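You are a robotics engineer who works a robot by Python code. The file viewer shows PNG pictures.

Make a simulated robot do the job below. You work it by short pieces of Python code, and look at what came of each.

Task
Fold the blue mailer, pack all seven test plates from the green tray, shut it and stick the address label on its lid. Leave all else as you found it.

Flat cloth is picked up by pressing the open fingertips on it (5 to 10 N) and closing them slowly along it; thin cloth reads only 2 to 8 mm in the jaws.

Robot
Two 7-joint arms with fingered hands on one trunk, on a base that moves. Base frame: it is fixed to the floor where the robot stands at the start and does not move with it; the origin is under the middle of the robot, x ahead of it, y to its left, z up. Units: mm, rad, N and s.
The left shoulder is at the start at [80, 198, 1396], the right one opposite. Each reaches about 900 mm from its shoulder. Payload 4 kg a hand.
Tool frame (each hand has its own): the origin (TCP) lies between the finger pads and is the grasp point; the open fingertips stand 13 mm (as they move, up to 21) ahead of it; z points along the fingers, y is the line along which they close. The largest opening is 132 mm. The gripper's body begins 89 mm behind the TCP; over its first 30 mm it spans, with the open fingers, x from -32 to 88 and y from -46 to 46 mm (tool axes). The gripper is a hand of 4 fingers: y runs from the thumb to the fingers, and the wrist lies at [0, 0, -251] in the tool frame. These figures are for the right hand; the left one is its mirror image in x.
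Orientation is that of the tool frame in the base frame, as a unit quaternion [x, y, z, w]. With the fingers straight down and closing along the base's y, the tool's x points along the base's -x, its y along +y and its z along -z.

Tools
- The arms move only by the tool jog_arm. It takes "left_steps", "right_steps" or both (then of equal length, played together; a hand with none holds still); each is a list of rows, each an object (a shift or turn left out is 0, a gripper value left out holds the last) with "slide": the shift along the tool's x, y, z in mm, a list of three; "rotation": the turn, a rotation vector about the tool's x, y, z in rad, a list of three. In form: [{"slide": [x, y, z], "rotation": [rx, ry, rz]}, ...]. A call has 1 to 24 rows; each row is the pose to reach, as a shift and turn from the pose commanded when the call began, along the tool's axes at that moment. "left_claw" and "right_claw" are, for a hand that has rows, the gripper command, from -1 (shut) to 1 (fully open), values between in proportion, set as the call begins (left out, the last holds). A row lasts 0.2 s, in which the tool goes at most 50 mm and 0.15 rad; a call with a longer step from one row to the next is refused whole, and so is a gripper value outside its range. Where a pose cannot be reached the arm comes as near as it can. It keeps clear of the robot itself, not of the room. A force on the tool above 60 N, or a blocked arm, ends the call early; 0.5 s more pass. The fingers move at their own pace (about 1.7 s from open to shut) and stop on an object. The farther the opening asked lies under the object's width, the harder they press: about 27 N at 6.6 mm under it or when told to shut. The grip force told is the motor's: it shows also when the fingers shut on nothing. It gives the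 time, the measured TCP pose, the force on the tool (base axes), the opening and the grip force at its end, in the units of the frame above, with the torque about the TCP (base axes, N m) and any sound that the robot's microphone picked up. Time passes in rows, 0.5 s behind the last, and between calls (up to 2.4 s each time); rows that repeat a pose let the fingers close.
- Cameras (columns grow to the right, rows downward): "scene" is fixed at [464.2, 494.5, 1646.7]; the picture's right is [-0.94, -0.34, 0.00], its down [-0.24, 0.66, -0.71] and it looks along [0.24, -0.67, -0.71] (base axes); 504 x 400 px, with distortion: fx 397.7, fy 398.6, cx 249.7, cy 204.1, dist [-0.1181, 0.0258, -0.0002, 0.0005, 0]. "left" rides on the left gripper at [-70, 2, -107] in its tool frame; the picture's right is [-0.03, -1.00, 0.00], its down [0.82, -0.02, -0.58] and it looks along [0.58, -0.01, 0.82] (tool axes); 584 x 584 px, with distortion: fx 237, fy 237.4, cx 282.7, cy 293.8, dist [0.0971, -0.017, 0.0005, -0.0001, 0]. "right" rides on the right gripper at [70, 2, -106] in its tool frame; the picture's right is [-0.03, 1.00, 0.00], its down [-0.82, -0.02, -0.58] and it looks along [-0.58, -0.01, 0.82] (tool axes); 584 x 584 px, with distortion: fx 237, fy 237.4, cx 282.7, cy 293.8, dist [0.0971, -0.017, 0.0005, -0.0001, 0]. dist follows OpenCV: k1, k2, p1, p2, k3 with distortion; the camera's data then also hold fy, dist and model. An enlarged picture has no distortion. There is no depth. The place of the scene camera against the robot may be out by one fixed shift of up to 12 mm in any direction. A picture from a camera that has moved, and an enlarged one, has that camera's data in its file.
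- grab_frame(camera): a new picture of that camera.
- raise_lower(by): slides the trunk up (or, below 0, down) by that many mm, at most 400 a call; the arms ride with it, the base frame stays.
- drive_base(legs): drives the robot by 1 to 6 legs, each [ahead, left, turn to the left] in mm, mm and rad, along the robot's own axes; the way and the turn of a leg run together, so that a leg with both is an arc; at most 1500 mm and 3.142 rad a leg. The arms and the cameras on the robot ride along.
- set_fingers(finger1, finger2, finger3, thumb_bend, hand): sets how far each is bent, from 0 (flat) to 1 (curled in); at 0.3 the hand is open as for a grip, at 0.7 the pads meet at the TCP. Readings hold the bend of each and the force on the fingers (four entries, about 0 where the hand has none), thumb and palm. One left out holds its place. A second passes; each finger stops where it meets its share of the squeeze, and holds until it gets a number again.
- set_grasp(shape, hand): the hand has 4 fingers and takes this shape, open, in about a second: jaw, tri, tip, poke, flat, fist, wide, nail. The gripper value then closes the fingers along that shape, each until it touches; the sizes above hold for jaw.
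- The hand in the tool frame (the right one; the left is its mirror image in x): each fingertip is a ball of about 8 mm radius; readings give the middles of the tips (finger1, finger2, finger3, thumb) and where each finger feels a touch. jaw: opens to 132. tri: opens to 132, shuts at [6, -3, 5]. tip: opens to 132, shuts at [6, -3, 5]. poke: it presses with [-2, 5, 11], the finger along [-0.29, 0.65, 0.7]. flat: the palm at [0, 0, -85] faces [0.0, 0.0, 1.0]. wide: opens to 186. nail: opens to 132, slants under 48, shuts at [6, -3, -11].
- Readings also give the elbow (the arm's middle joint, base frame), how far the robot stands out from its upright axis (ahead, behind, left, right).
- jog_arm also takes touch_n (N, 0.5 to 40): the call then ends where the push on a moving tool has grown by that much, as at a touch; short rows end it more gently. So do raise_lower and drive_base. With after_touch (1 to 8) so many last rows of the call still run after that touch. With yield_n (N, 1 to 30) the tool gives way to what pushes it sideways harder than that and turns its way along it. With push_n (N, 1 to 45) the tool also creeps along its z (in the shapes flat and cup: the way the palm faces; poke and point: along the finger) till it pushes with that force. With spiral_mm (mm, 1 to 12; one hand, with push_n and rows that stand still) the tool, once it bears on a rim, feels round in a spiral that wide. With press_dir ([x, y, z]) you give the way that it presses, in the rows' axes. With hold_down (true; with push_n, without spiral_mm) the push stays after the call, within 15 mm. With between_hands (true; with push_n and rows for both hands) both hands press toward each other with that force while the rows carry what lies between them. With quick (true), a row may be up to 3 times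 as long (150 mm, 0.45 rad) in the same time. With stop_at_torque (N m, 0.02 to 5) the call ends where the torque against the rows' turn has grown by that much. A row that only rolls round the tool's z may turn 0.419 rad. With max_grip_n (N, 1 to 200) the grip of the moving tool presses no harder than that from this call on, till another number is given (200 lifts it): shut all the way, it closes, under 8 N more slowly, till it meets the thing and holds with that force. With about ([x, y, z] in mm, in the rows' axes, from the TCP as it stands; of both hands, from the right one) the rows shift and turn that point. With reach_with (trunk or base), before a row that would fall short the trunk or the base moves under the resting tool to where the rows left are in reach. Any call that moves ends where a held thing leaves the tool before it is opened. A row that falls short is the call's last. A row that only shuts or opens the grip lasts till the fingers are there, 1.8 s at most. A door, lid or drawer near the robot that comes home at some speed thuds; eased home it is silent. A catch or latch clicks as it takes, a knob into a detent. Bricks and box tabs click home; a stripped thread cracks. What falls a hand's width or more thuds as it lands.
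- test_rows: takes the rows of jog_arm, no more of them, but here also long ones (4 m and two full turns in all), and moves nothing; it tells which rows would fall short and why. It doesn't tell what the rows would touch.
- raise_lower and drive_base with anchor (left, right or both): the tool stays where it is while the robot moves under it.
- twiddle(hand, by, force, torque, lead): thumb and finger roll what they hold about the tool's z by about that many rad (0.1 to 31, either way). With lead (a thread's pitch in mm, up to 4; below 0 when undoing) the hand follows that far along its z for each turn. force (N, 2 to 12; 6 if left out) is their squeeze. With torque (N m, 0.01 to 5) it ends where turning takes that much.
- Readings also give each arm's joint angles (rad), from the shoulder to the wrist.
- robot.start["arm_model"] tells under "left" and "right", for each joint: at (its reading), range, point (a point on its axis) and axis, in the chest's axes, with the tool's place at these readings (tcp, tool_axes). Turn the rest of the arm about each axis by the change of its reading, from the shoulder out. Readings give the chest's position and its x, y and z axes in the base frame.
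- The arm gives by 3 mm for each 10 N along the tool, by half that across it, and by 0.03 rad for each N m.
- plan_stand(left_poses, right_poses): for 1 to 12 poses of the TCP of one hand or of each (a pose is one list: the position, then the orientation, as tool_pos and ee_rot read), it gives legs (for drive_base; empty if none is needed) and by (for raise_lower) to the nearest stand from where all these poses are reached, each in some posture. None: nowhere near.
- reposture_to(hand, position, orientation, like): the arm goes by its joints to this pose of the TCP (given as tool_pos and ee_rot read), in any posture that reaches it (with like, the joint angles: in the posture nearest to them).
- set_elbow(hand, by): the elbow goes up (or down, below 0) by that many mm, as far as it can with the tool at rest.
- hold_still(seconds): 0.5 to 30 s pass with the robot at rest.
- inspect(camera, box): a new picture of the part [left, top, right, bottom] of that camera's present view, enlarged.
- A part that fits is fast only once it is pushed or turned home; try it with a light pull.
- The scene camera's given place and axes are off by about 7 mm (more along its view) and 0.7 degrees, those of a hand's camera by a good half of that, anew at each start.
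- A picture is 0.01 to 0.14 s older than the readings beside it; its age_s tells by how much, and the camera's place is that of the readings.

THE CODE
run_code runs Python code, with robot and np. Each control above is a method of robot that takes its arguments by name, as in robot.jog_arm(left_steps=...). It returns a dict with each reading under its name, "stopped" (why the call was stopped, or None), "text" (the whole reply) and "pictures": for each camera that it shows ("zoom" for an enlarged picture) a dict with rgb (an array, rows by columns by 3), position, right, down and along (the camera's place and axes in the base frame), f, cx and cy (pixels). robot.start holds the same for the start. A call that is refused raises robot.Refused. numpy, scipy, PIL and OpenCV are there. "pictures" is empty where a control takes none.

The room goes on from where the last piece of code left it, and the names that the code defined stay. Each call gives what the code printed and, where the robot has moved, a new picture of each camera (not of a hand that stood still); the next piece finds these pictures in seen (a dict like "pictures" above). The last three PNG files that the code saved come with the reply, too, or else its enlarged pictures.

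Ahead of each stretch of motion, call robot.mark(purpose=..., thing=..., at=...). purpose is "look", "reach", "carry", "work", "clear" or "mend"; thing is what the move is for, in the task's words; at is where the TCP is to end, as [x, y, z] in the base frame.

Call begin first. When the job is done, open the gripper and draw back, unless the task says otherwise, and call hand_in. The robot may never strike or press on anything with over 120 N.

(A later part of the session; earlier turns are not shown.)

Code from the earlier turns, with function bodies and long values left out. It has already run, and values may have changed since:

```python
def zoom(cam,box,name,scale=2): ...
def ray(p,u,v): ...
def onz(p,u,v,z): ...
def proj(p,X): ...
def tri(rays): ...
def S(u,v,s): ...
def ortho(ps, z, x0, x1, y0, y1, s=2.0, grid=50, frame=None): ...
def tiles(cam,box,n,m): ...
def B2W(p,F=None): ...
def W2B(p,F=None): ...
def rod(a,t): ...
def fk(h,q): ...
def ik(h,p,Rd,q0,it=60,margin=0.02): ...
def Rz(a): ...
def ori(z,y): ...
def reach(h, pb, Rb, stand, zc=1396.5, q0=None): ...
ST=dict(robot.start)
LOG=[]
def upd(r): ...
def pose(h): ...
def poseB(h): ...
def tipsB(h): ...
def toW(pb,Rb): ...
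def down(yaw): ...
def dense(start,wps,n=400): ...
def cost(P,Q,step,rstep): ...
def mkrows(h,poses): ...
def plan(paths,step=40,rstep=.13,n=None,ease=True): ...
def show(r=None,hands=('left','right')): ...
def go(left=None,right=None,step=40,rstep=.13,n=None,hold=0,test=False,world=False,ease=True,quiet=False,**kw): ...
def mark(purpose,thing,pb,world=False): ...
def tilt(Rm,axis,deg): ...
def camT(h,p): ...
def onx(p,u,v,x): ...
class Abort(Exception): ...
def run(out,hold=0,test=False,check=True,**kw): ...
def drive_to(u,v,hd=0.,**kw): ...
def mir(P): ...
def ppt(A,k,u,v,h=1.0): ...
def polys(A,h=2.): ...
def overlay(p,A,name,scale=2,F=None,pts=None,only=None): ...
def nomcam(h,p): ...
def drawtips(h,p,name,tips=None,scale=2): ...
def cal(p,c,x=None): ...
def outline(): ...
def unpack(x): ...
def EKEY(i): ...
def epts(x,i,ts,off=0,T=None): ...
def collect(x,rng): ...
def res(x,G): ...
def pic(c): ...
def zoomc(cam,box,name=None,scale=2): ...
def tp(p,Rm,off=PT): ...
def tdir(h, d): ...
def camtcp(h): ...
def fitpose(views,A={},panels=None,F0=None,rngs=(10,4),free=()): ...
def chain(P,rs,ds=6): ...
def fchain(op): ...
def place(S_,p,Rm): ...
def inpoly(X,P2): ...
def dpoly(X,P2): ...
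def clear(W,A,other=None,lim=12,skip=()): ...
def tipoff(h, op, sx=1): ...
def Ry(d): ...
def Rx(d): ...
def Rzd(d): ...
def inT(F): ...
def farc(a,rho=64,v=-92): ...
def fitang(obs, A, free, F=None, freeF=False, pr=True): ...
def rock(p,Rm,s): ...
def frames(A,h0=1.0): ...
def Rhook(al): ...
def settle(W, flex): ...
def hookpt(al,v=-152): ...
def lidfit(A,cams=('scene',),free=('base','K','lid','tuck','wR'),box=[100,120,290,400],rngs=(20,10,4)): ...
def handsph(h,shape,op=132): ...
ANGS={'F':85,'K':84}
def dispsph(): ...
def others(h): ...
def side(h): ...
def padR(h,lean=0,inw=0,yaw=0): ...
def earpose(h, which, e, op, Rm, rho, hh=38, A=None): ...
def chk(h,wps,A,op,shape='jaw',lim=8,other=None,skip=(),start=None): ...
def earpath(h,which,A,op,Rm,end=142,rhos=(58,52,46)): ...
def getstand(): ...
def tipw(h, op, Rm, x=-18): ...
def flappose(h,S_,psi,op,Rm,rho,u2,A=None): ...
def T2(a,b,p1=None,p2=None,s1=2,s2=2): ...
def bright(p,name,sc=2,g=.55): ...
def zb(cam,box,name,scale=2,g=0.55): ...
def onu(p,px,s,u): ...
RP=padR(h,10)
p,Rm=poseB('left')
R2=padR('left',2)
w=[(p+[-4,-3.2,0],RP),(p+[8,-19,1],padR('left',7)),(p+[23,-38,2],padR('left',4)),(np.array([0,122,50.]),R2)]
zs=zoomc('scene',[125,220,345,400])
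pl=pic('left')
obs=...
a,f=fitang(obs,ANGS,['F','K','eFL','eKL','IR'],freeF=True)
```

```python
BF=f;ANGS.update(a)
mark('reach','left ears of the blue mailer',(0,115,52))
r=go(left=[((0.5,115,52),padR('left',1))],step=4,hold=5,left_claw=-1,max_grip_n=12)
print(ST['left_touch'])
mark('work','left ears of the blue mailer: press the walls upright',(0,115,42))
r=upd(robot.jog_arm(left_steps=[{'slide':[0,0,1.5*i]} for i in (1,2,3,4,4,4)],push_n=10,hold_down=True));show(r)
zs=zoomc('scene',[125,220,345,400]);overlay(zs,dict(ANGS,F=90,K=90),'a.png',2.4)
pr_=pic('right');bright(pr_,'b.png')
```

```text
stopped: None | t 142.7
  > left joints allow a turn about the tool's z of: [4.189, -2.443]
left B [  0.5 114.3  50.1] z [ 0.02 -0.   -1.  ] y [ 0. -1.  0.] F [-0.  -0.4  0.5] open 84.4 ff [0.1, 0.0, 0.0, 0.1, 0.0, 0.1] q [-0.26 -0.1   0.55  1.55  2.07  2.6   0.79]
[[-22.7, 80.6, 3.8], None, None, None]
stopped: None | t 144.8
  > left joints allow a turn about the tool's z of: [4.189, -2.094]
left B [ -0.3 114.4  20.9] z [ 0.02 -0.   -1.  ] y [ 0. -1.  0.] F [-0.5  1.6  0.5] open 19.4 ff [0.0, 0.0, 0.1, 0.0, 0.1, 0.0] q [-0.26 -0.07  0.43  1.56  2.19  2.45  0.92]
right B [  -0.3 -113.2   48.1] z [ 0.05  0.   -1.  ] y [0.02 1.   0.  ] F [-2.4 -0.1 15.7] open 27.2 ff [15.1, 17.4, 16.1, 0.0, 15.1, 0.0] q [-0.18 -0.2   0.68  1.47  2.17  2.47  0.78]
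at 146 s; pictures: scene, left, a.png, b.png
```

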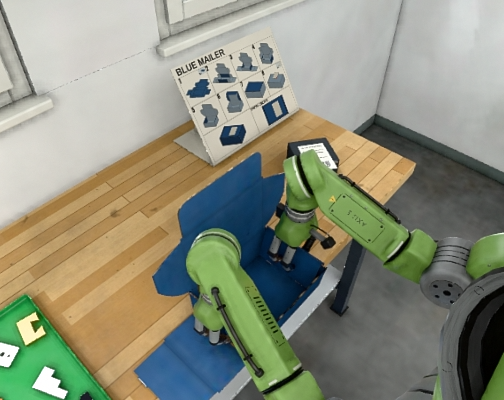

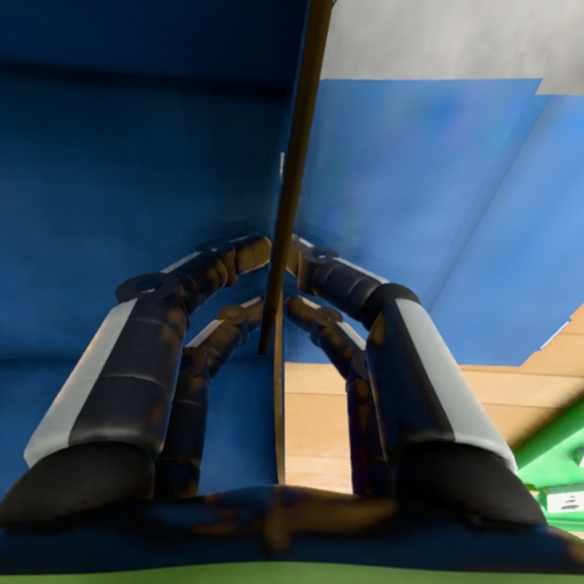

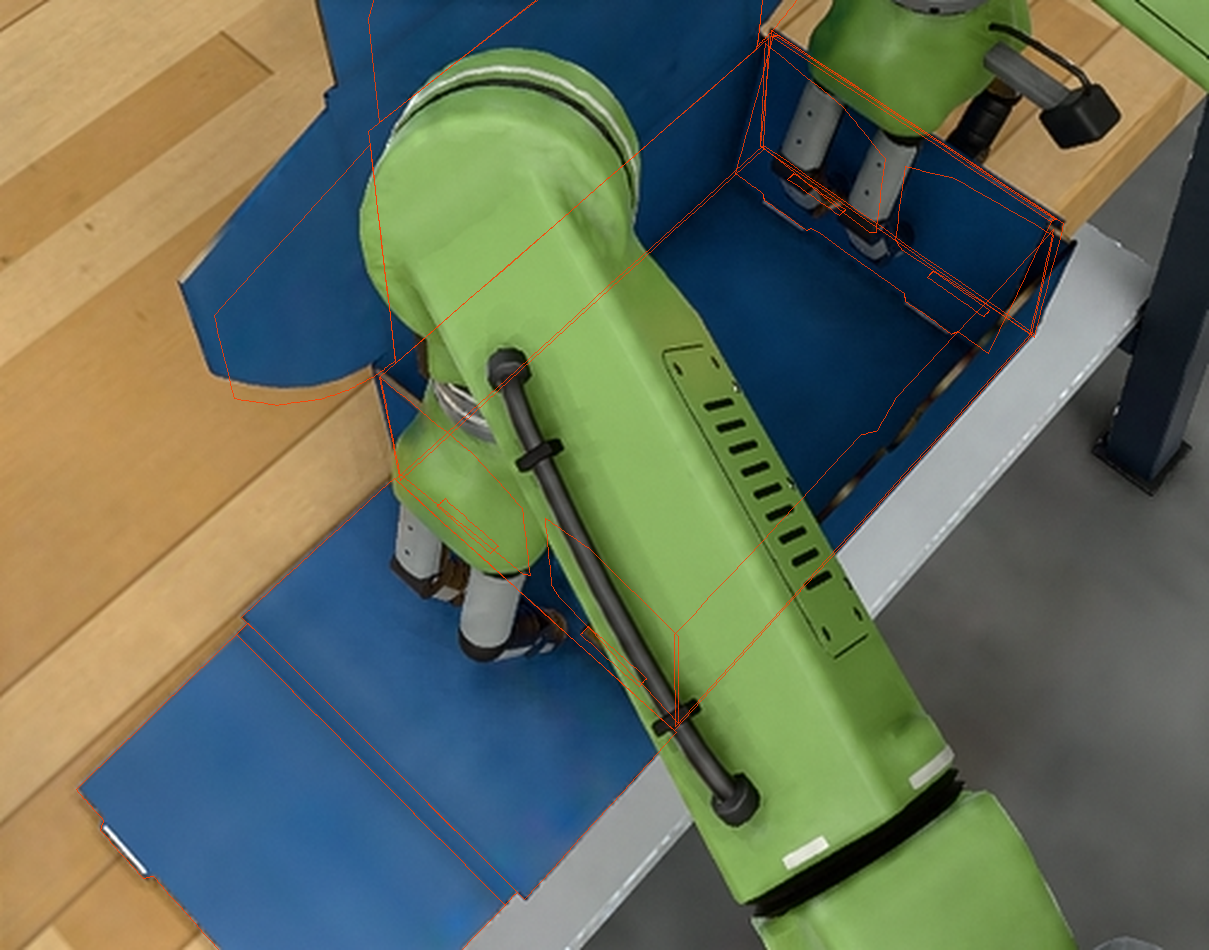

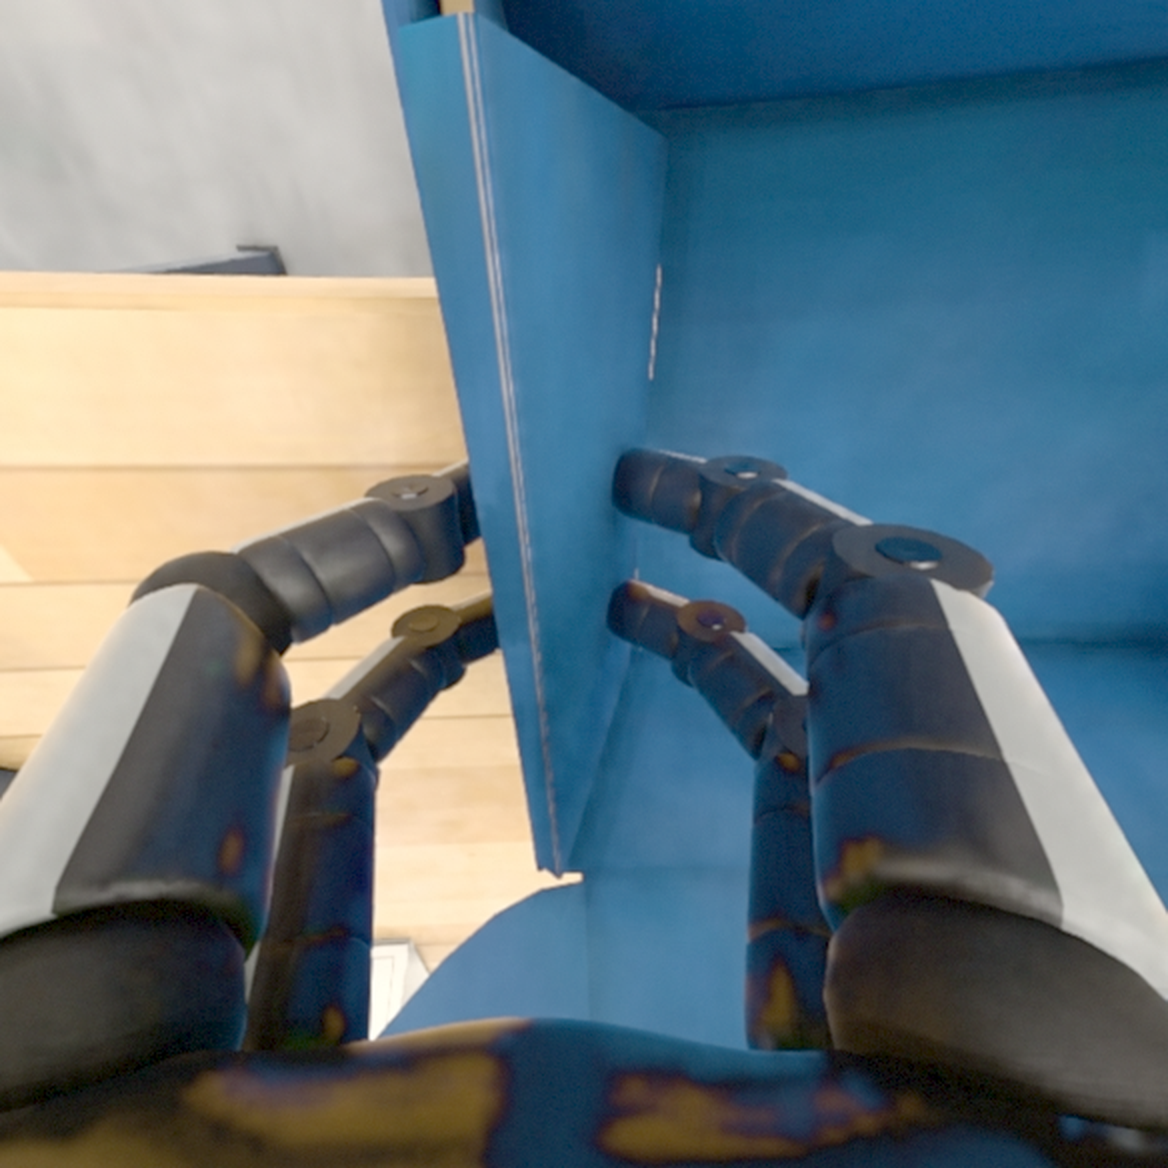

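```python
r=robot.grab_frame(camera='left');print(r['text'][:1500])
```

```text
taken
at 146 s; pictures: none, as the robot has not moved
```

```python
print(LOG[-1]['text'][:700])
q=robot.grab_frame(camera='left')['pictures']['left']
print(W2B(np.array(q['position'])).round(1),[k for k in q])
p,Rm=pose('left');print(W2B(p+Rm@np.array([-70,2,-107])).round(1))
z=zb('left',[210,200,350,370],'a.png',2,0.5)
```

```text
time: 144.8
left_tool_pos: [647.6, 154.6, 900.8]
left_ee_rot: [0.982, -0.19, 0.012, 0.003]
left_force: [0.1, 1.7, 0.5]
left_mean force: [0.24, 0.32, -0.26]
left_still pressing with: 10
left_moment: [0.0, 0.02, 0.0]
left_opening: 19.4
left_gripper_force: 0.1
left_shape: wide
left_bend: [0.61, 0.66, 0.66, 0.64]
left_finger forces: [0.0, 0.0, 0.1, 0.0, 0.1, 0.0]
left_fingertips: [[-17.8, 23.3, 6.4], [18.1, 15.0, 6.2], [18.7, -15.0, 3.8], [-18.6, -19.5, 4.0]]
left_joint angles: [-0.262, -0.07, 0.431, 1.564, 2.19, 2.447, 0.915]
left_elbow: [410.1, 343.8, 1080.3]
right_tool_pos: [562.4, -56.5, 928.0]
right_ee_rot: [0.2, 0.98, -0.004, 0.023]
right_force: [-2.3, 0.8, 15.7]
right_mean force: [-2.41, 
[-70.4 111.  123.7] ['position', 'right', 'down', 'along', 'f', 'cx', 'cy', 'fy', 'dist', 'model', 'age_s', 'rgb']
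[-72.9 112.5 126.1]
at 146 s; pictures: a.png
```

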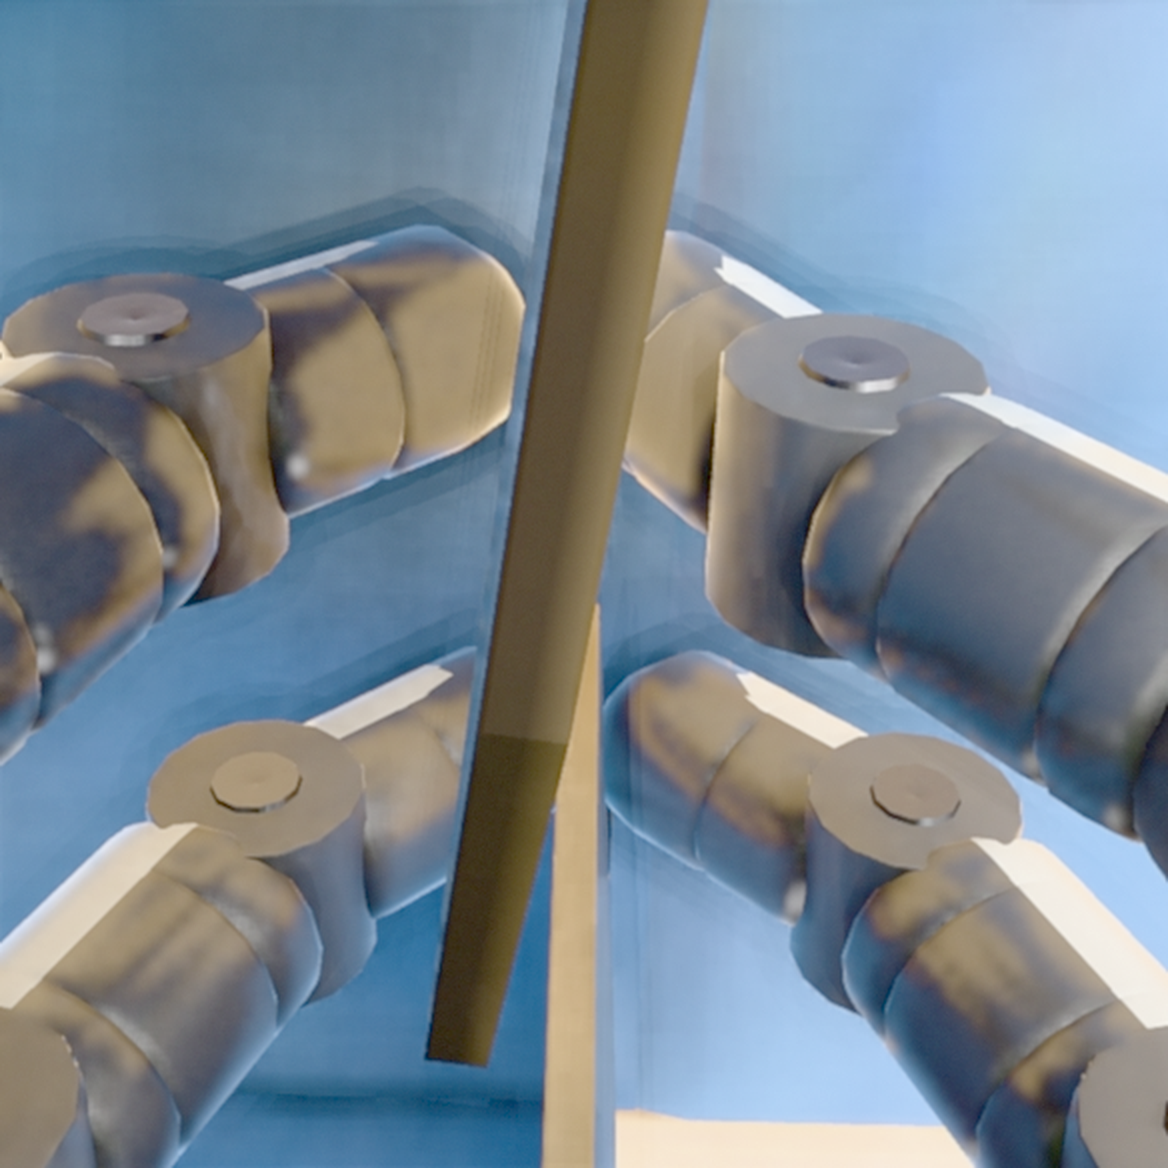

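```python
mark('mend','left ears of the blue mailer: grip higher',(0,115,46))
r=upd(robot.jog_arm(left_steps=[{'slide':[0,0,z]} for z in (-2,-8,-22,-32,-33)],left_claw=2*16/186-1));show(r,('left',))
r=upd(robot.jog_arm(left_steps=[{'slide':[0,0,0]}],left_claw=-1));show(r,('left',));print(ST['left_touch'])
```

```text
stopped: None | t 147.1
  > left joints allow a turn about the tool's z of: [4.189, -2.443]
left B [ -2.3 114.1  46.9] z [ 0.02 -0.   -1.  ] y [ 0. -1.  0.] F [-0.2  0.1  0.9] open 17.0 ff [0.1, 0.1, 0.0, 0.1, 0.1, 0.1] q [-0.26 -0.1   0.53  1.55  2.08  2.59  0.8 ]
stopped: None | t 148.4
  > left joints allow a turn about the tool's z of: [4.189, -2.443]
left B [  0.  114.5  47.2] z [ 0.02 -0.   -1.  ] y [ 0. -1.  0.] F [0.5 0.4 0.6] open 0.1 ff [9.9, 9.4, 9.4, 0.0, 10.1, 0.0] q [-0.26 -0.1   0.53  1.55  2.08  2.59  0.8 ]
[[-18.2, 2.1, 5.1], [18.6, 0.7, 5.0], [18.7, -1.7, 4.6], [-19.6, -1.0, 5.2]]
at 148 s; pictures: scene, left
```

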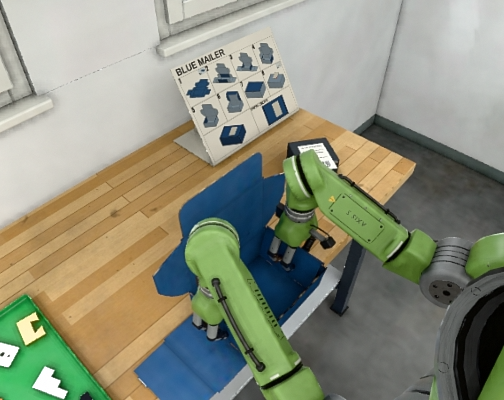

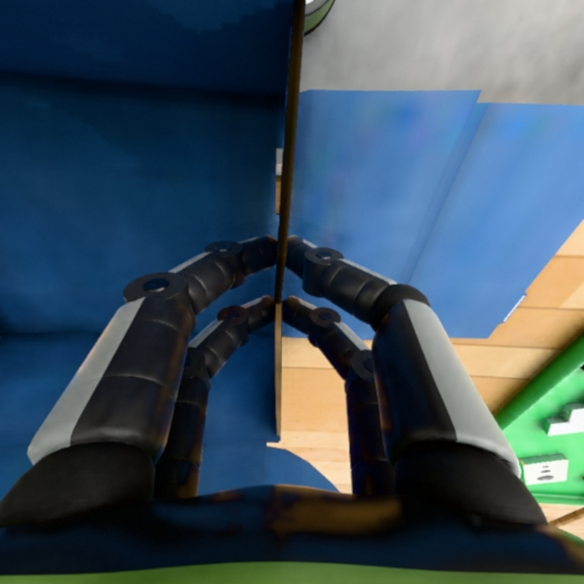

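```python
mark('work','left ears of the blue mailer: press the walls upright',(0,115,36))
r=upd(robot.jog_arm(left_steps=[{'slide':[0,0,z]} for z in (3,7,11,15,18,18)]));show(r)
print(ST['left_touch'],ST.get('right_touch'))
zs=zoomc('scene',[125,220,345,400]);overlay(zs,dict(ANGS,F=90,K=90,lid=0,SR=90,rR=90,IR=90),'a.png',2.4)
pr_=pic('right');bright(pr_,'b.png')
```

```text
stopped: None | t 149.7
  > left joints allow a turn about the tool's z of: [4.189, -2.269]
left B [ -1.6 112.3  41.9] z [ 0.02 -0.01 -1.  ] y [ 0.   -1.    0.01] F [-6.9  0.5 30.7] open 2.9 ff [16.4, 11.9, 12.5, 0.0, 17.0, 0.0] q [-0.26 -0.08  0.49  1.56  2.12  2.55  0.84]
right B [  -0.6 -113.4   47.9] z [ 0.05  0.   -1.  ] y [0.02 1.   0.  ] F [ 5.4  1.8 15.1] open 27.2 ff [15.6, 17.0, 15.1, 0.1, 14.7, 0.0] q [-0.18 -0.19  0.67  1.47  2.18  2.46  0.79]
[[-17.7, 2.4, 3.0], [18.1, 1.6, 3.7], [19.1, -2.4, 4.0], [-19.1, -0.9, 3.0]] [[18.1, 14.3, 4.3], [-17.3, 14.2, 4.1], [-17.4, -8.4, 1.7], [17.5, -8.7, 2.2]]
at 150 s; pictures: scene, left, a.png, b.png
```

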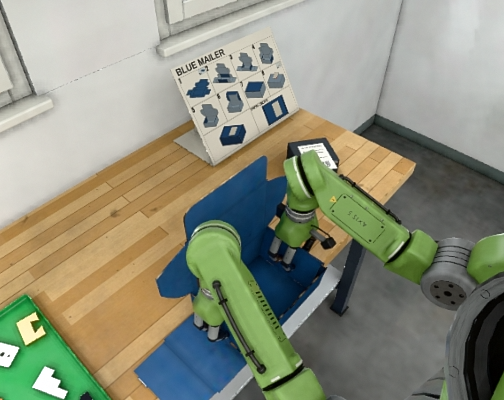

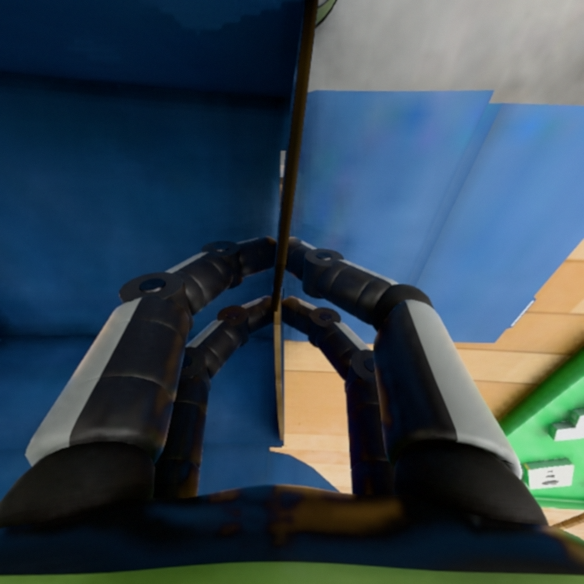

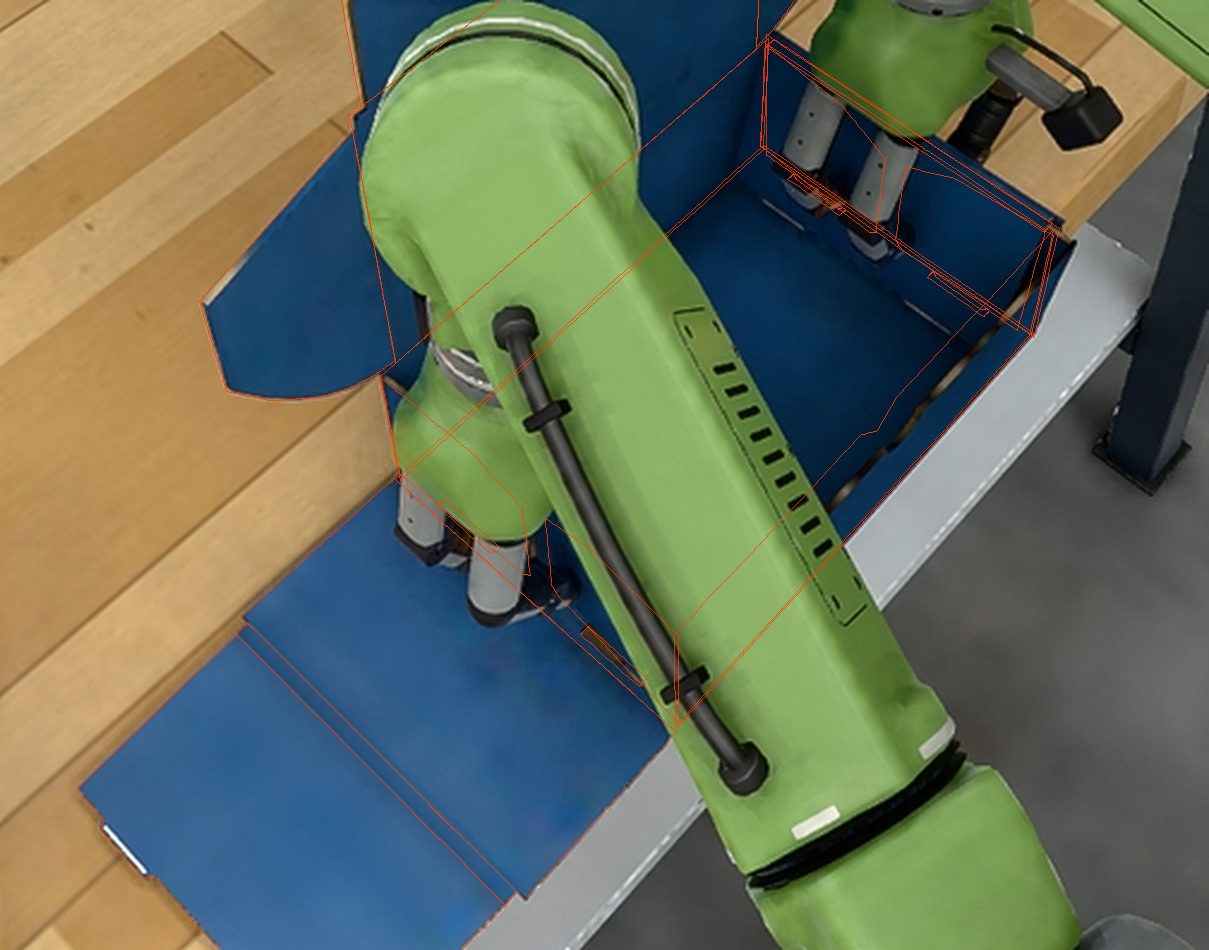

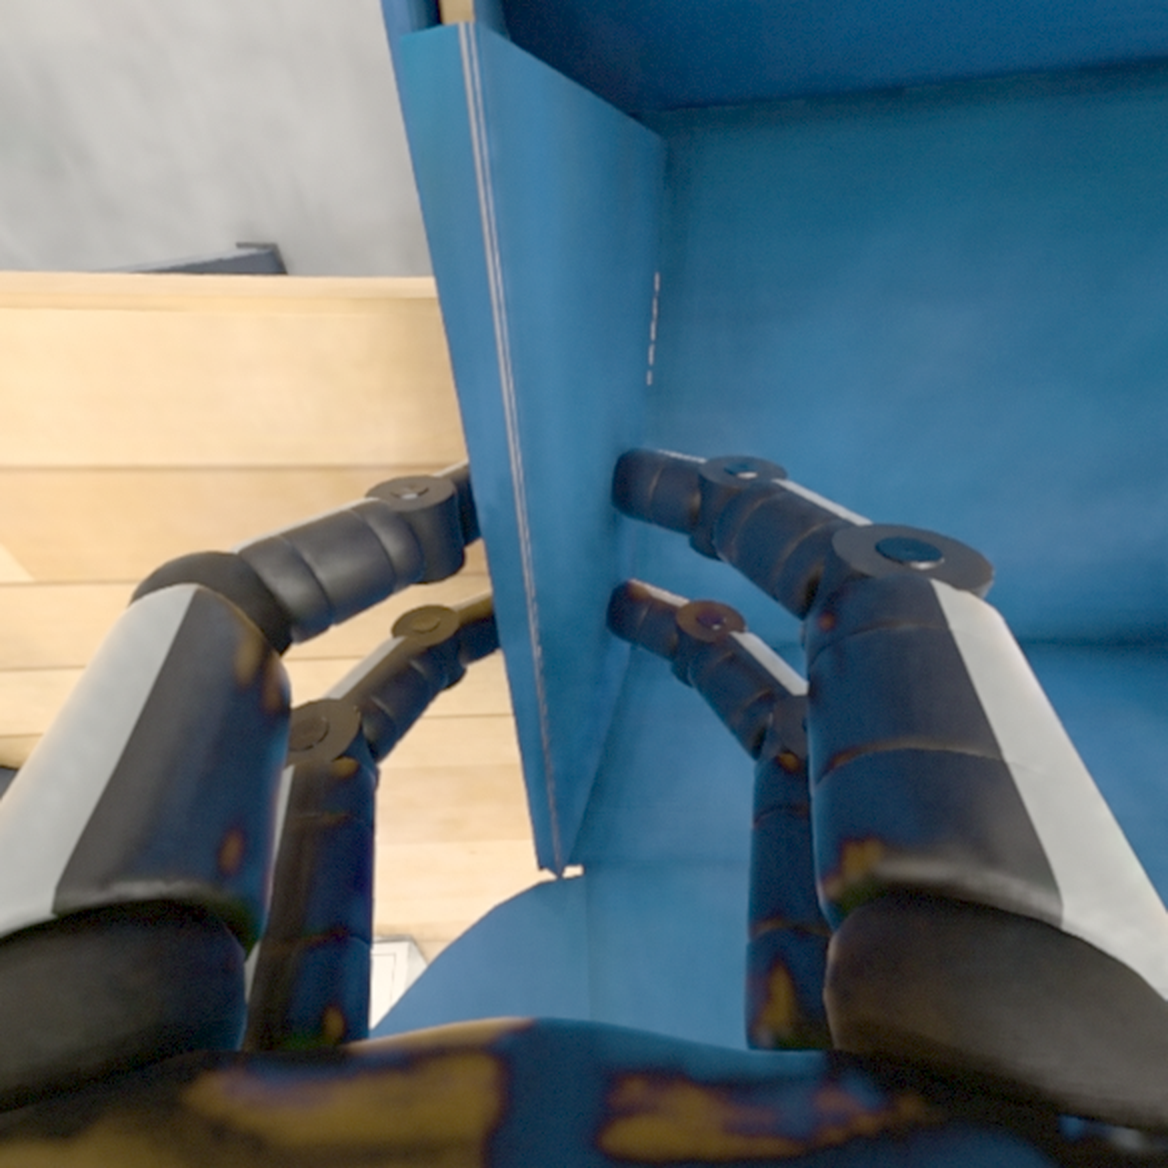

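```python
mark('mend','right inner flap: ease the pinch',(0,-111,48))
r=upd(robot.jog_arm(right_steps=[{'slide':[0,1,-4]},{'slide':[0,3,-8]},{'slide':[0,3,-8]}],right_claw=2*38/186-1));show(r)
print(ST['left_touch'],ST.get('right_touch'))
zs=zoomc('scene',[125,220,345,400]);overlay(zs,dict(ANGS,F=90,K=90,lid=0,SR=90,rR=90,IR=90),'a.png',2.4)
pr_=pic('right');bright(pr_,'b.png')
```

```text
stopped: None | t 150.9
  > right joints allow a turn about the tool's z of: [2.443, -4.014]
left B [  0.2 112.5  38.3] z [ 0.03 -0.   -1.  ] y [ 0. -1.  0.] F [-4.  -1.9 20.6] open 3.0 ff [11.5, 14.5, 14.8, 0.0, 11.6, 0.0] q [-0.26 -0.08  0.48  1.57  2.13  2.52  0.86]
right B [  -2.6 -111.4   45.8] z [ 0.04 -0.   -1.  ] y [ 0.03  1.   -0.  ] F [0.  0.8 0.7] open 36.4 ff [0.3, 0.2, 0.1, 0.0, 0.0, 0.1] q [-0.19 -0.2   0.69  1.47  2.15  2.49  0.78]
[[-17.6, 2.1, 4.5], [17.8, 1.6, 4.0], [19.0, -1.7, 4.2], [-17.8, -1.4, 3.7]] [[18.1, 18.4, 6.5], [-17.8, 17.8, 5.7], None, None]
at 151 s; pictures: scene, right, left, a.png, b.png
```

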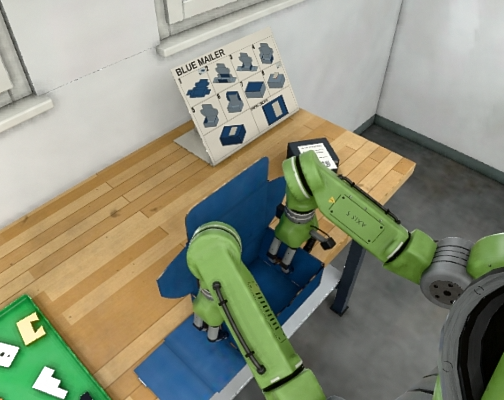

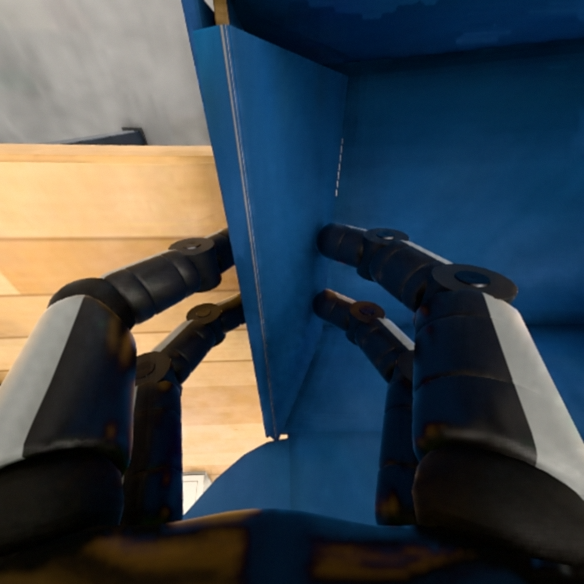

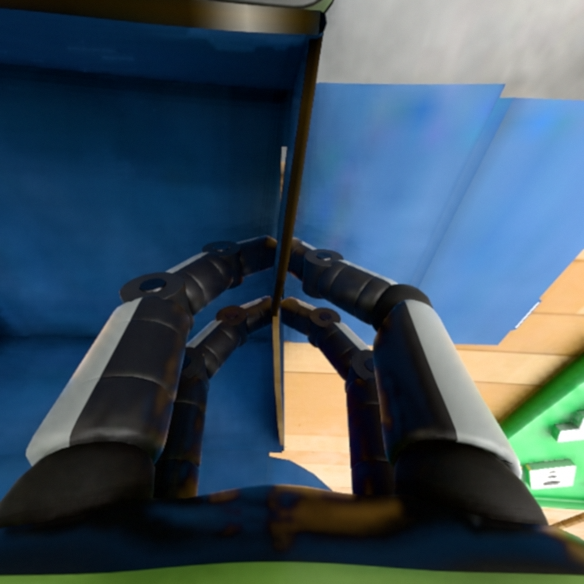

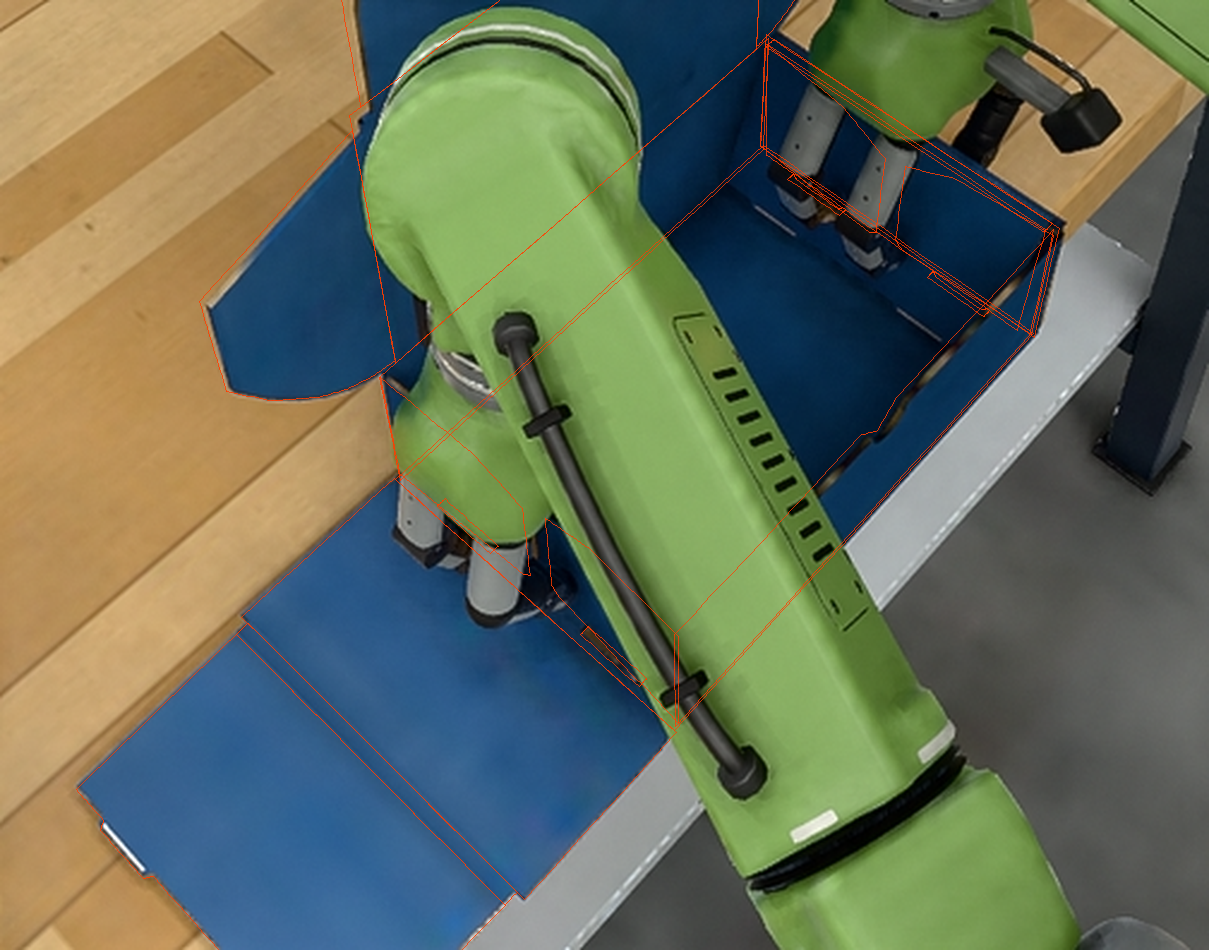

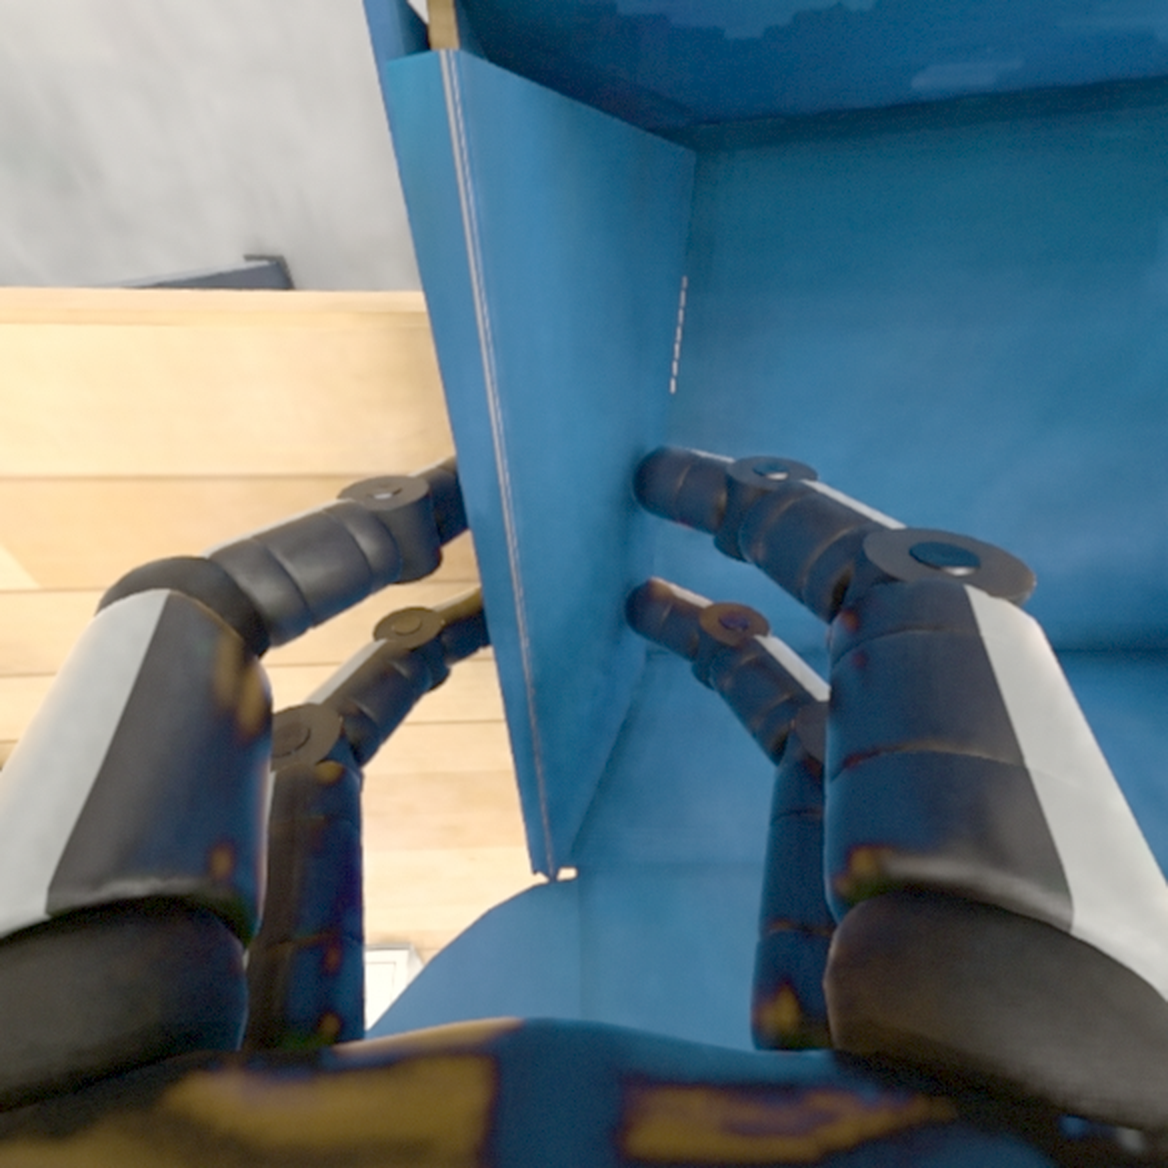

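```python
mark('work','right inner flap: tabs into the slots',(0,-116,42))
r=go(right=[((0,-113,44),padR('right',2)),((0,-116,42),padR('right',2))],n=5,hold=3,right_claw=-1,max_grip_n=20);show(None,('left',))
print(ST.get('right_touch'))
zs=zoomc('scene',[125,220,345,400]);overlay(zs,dict(ANGS,F=90,K=90,lid=0,SR=90,rR=90,IR=90),'a.png',2.4)
pr_=pic('right');bright(pr_,'b.png')
```

```text
stopped: None | t 152.8
  > right joints allow a turn about the tool's z of: [2.443, -4.014]
right B [   0.  -120.6   41.9] z [ 0.02 -0.   -1.  ] y [-0.  1. -0.] F [-0.8 -4.3 -0.3] open 13.8 ff [10.8, 11.1, 14.5, 0.1, 12.5, 0.0] q [-0.17 -0.18  0.68  1.44  2.17  2.47  0.74]
left B [  0.8 111.4  37.3] z [ 0.03 -0.   -1.  ] y [ 0. -1.  0.] F [-2.7 -1.  20.2] open 3.0 ff [11.5, 14.6, 15.2, 0.1, 11.9, 0.1] q [-0.26 -0.08  0.48  1.57  2.14  2.52  0.86]
[[18.3, 9.4, 2.3], [-17.7, 9.6, 2.1], [-18.2, 0.6, 2.5], [19.2, 0.6, 2.4]]
at 153 s; pictures: scene, right, a.png, b.png
```

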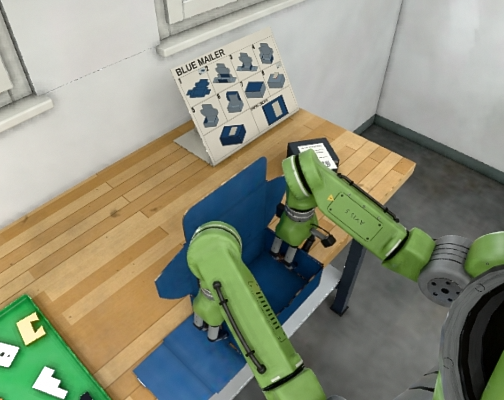

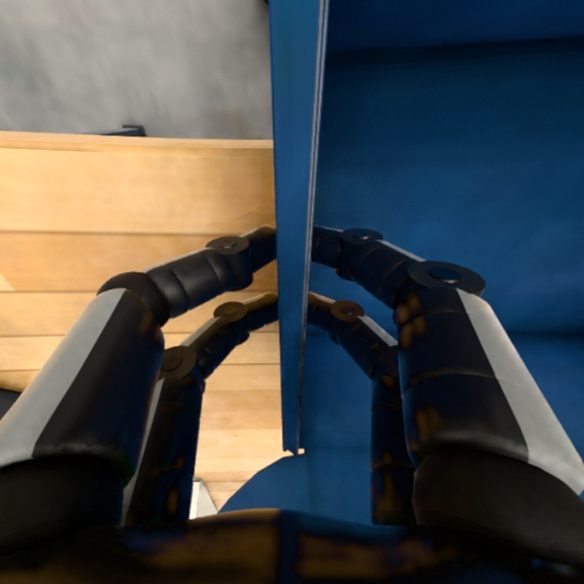

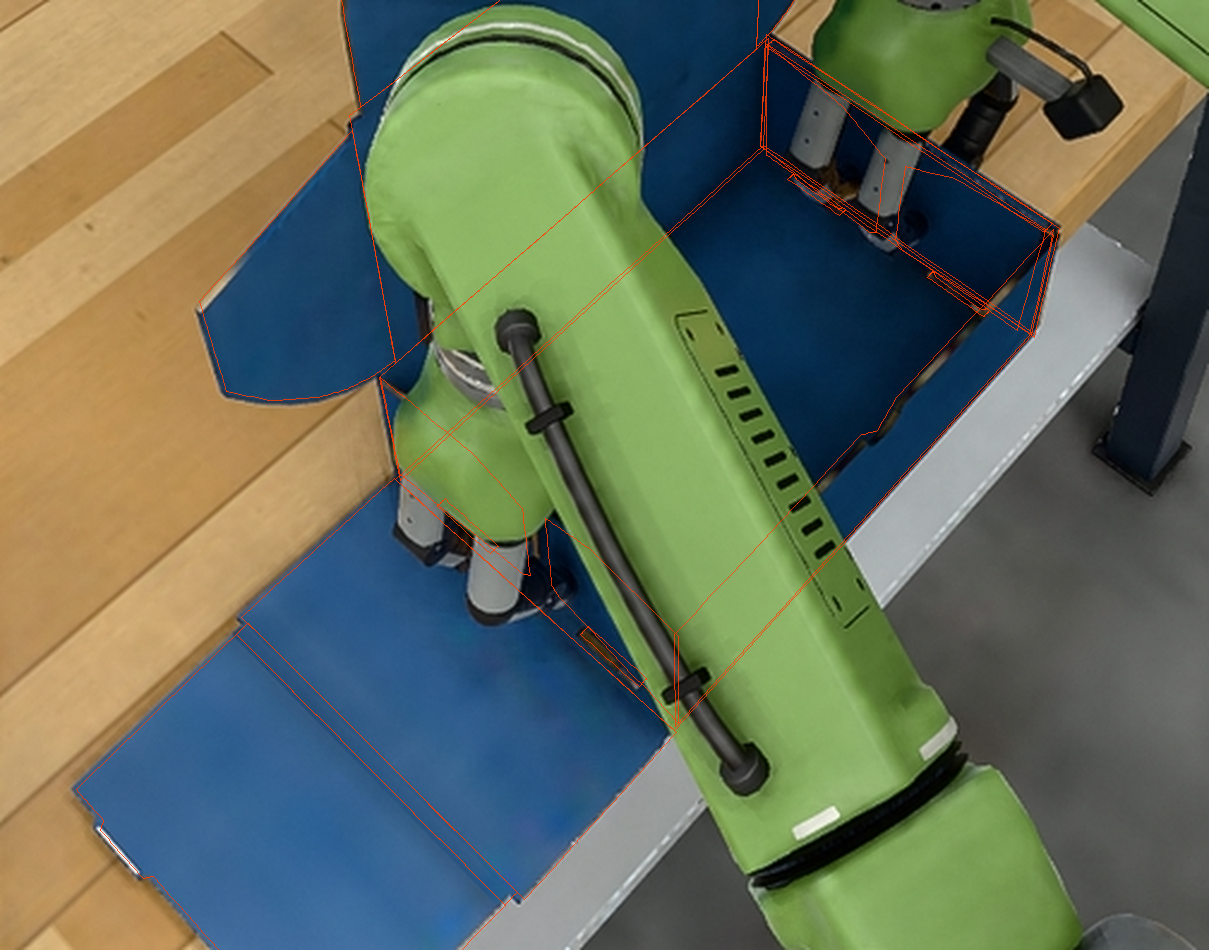

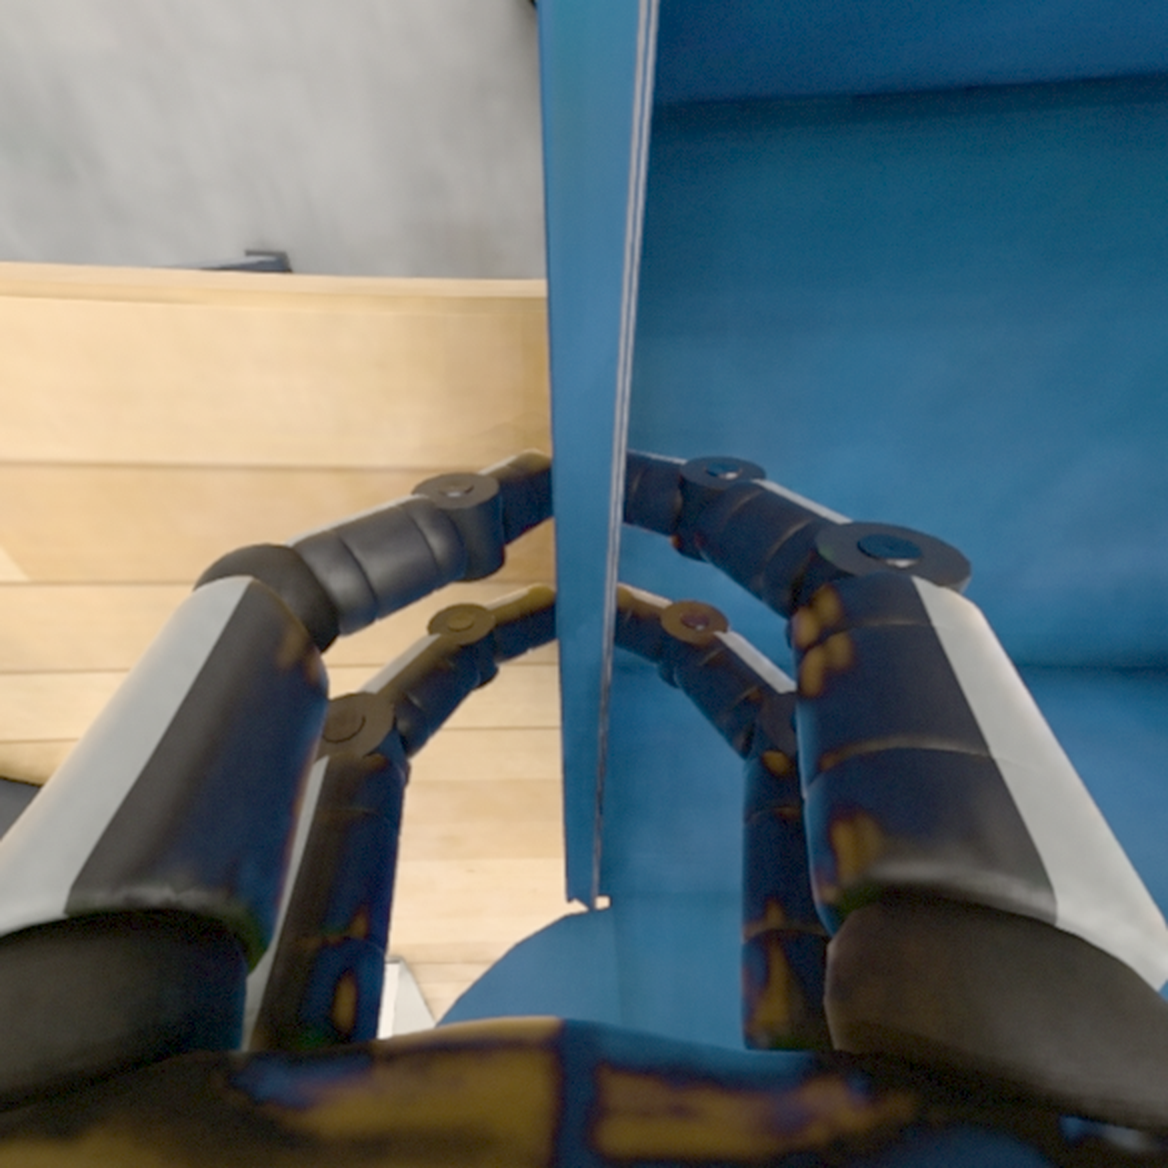

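```python
print([l for l in LOG[-1]['text'].split('\n') if not l.startswith(('left_','right_'))])
z=zb('scene',[288,255,328,295],'a.png',2,0.5)
overlay(dict(z,rgb=(255*(z['rgb']/255.)**.5).astype(np.uint8)),dict(ANGS,F=88,K=90,lid=0,SR=90,rR=90,IR=90),'b.png',2)
z2=zb('right',[270,430,320,470],'c.png',1.6,0.6)
```

```text
['time: 152.8', "right joints allow a turn about the tool's z of: [2.443, -4.014]", 'trunk travel left (down, up): [-798.0, 42.0]', 'robot x, y, heading: [193.3, 242.6, -0.41]', 'stands out: [513.0, 275.0, 279.0, 278.0]', 'chest position: [191.2, 242.1, 1391.8]', 'chest axes: [[0.9171, -0.3987, 0.0005], [0.3987, 0.9171, 0.0015], [-0.001, -0.0012, 1.0]]']
at 153 s; pictures: a.png, b.png, c.png
```

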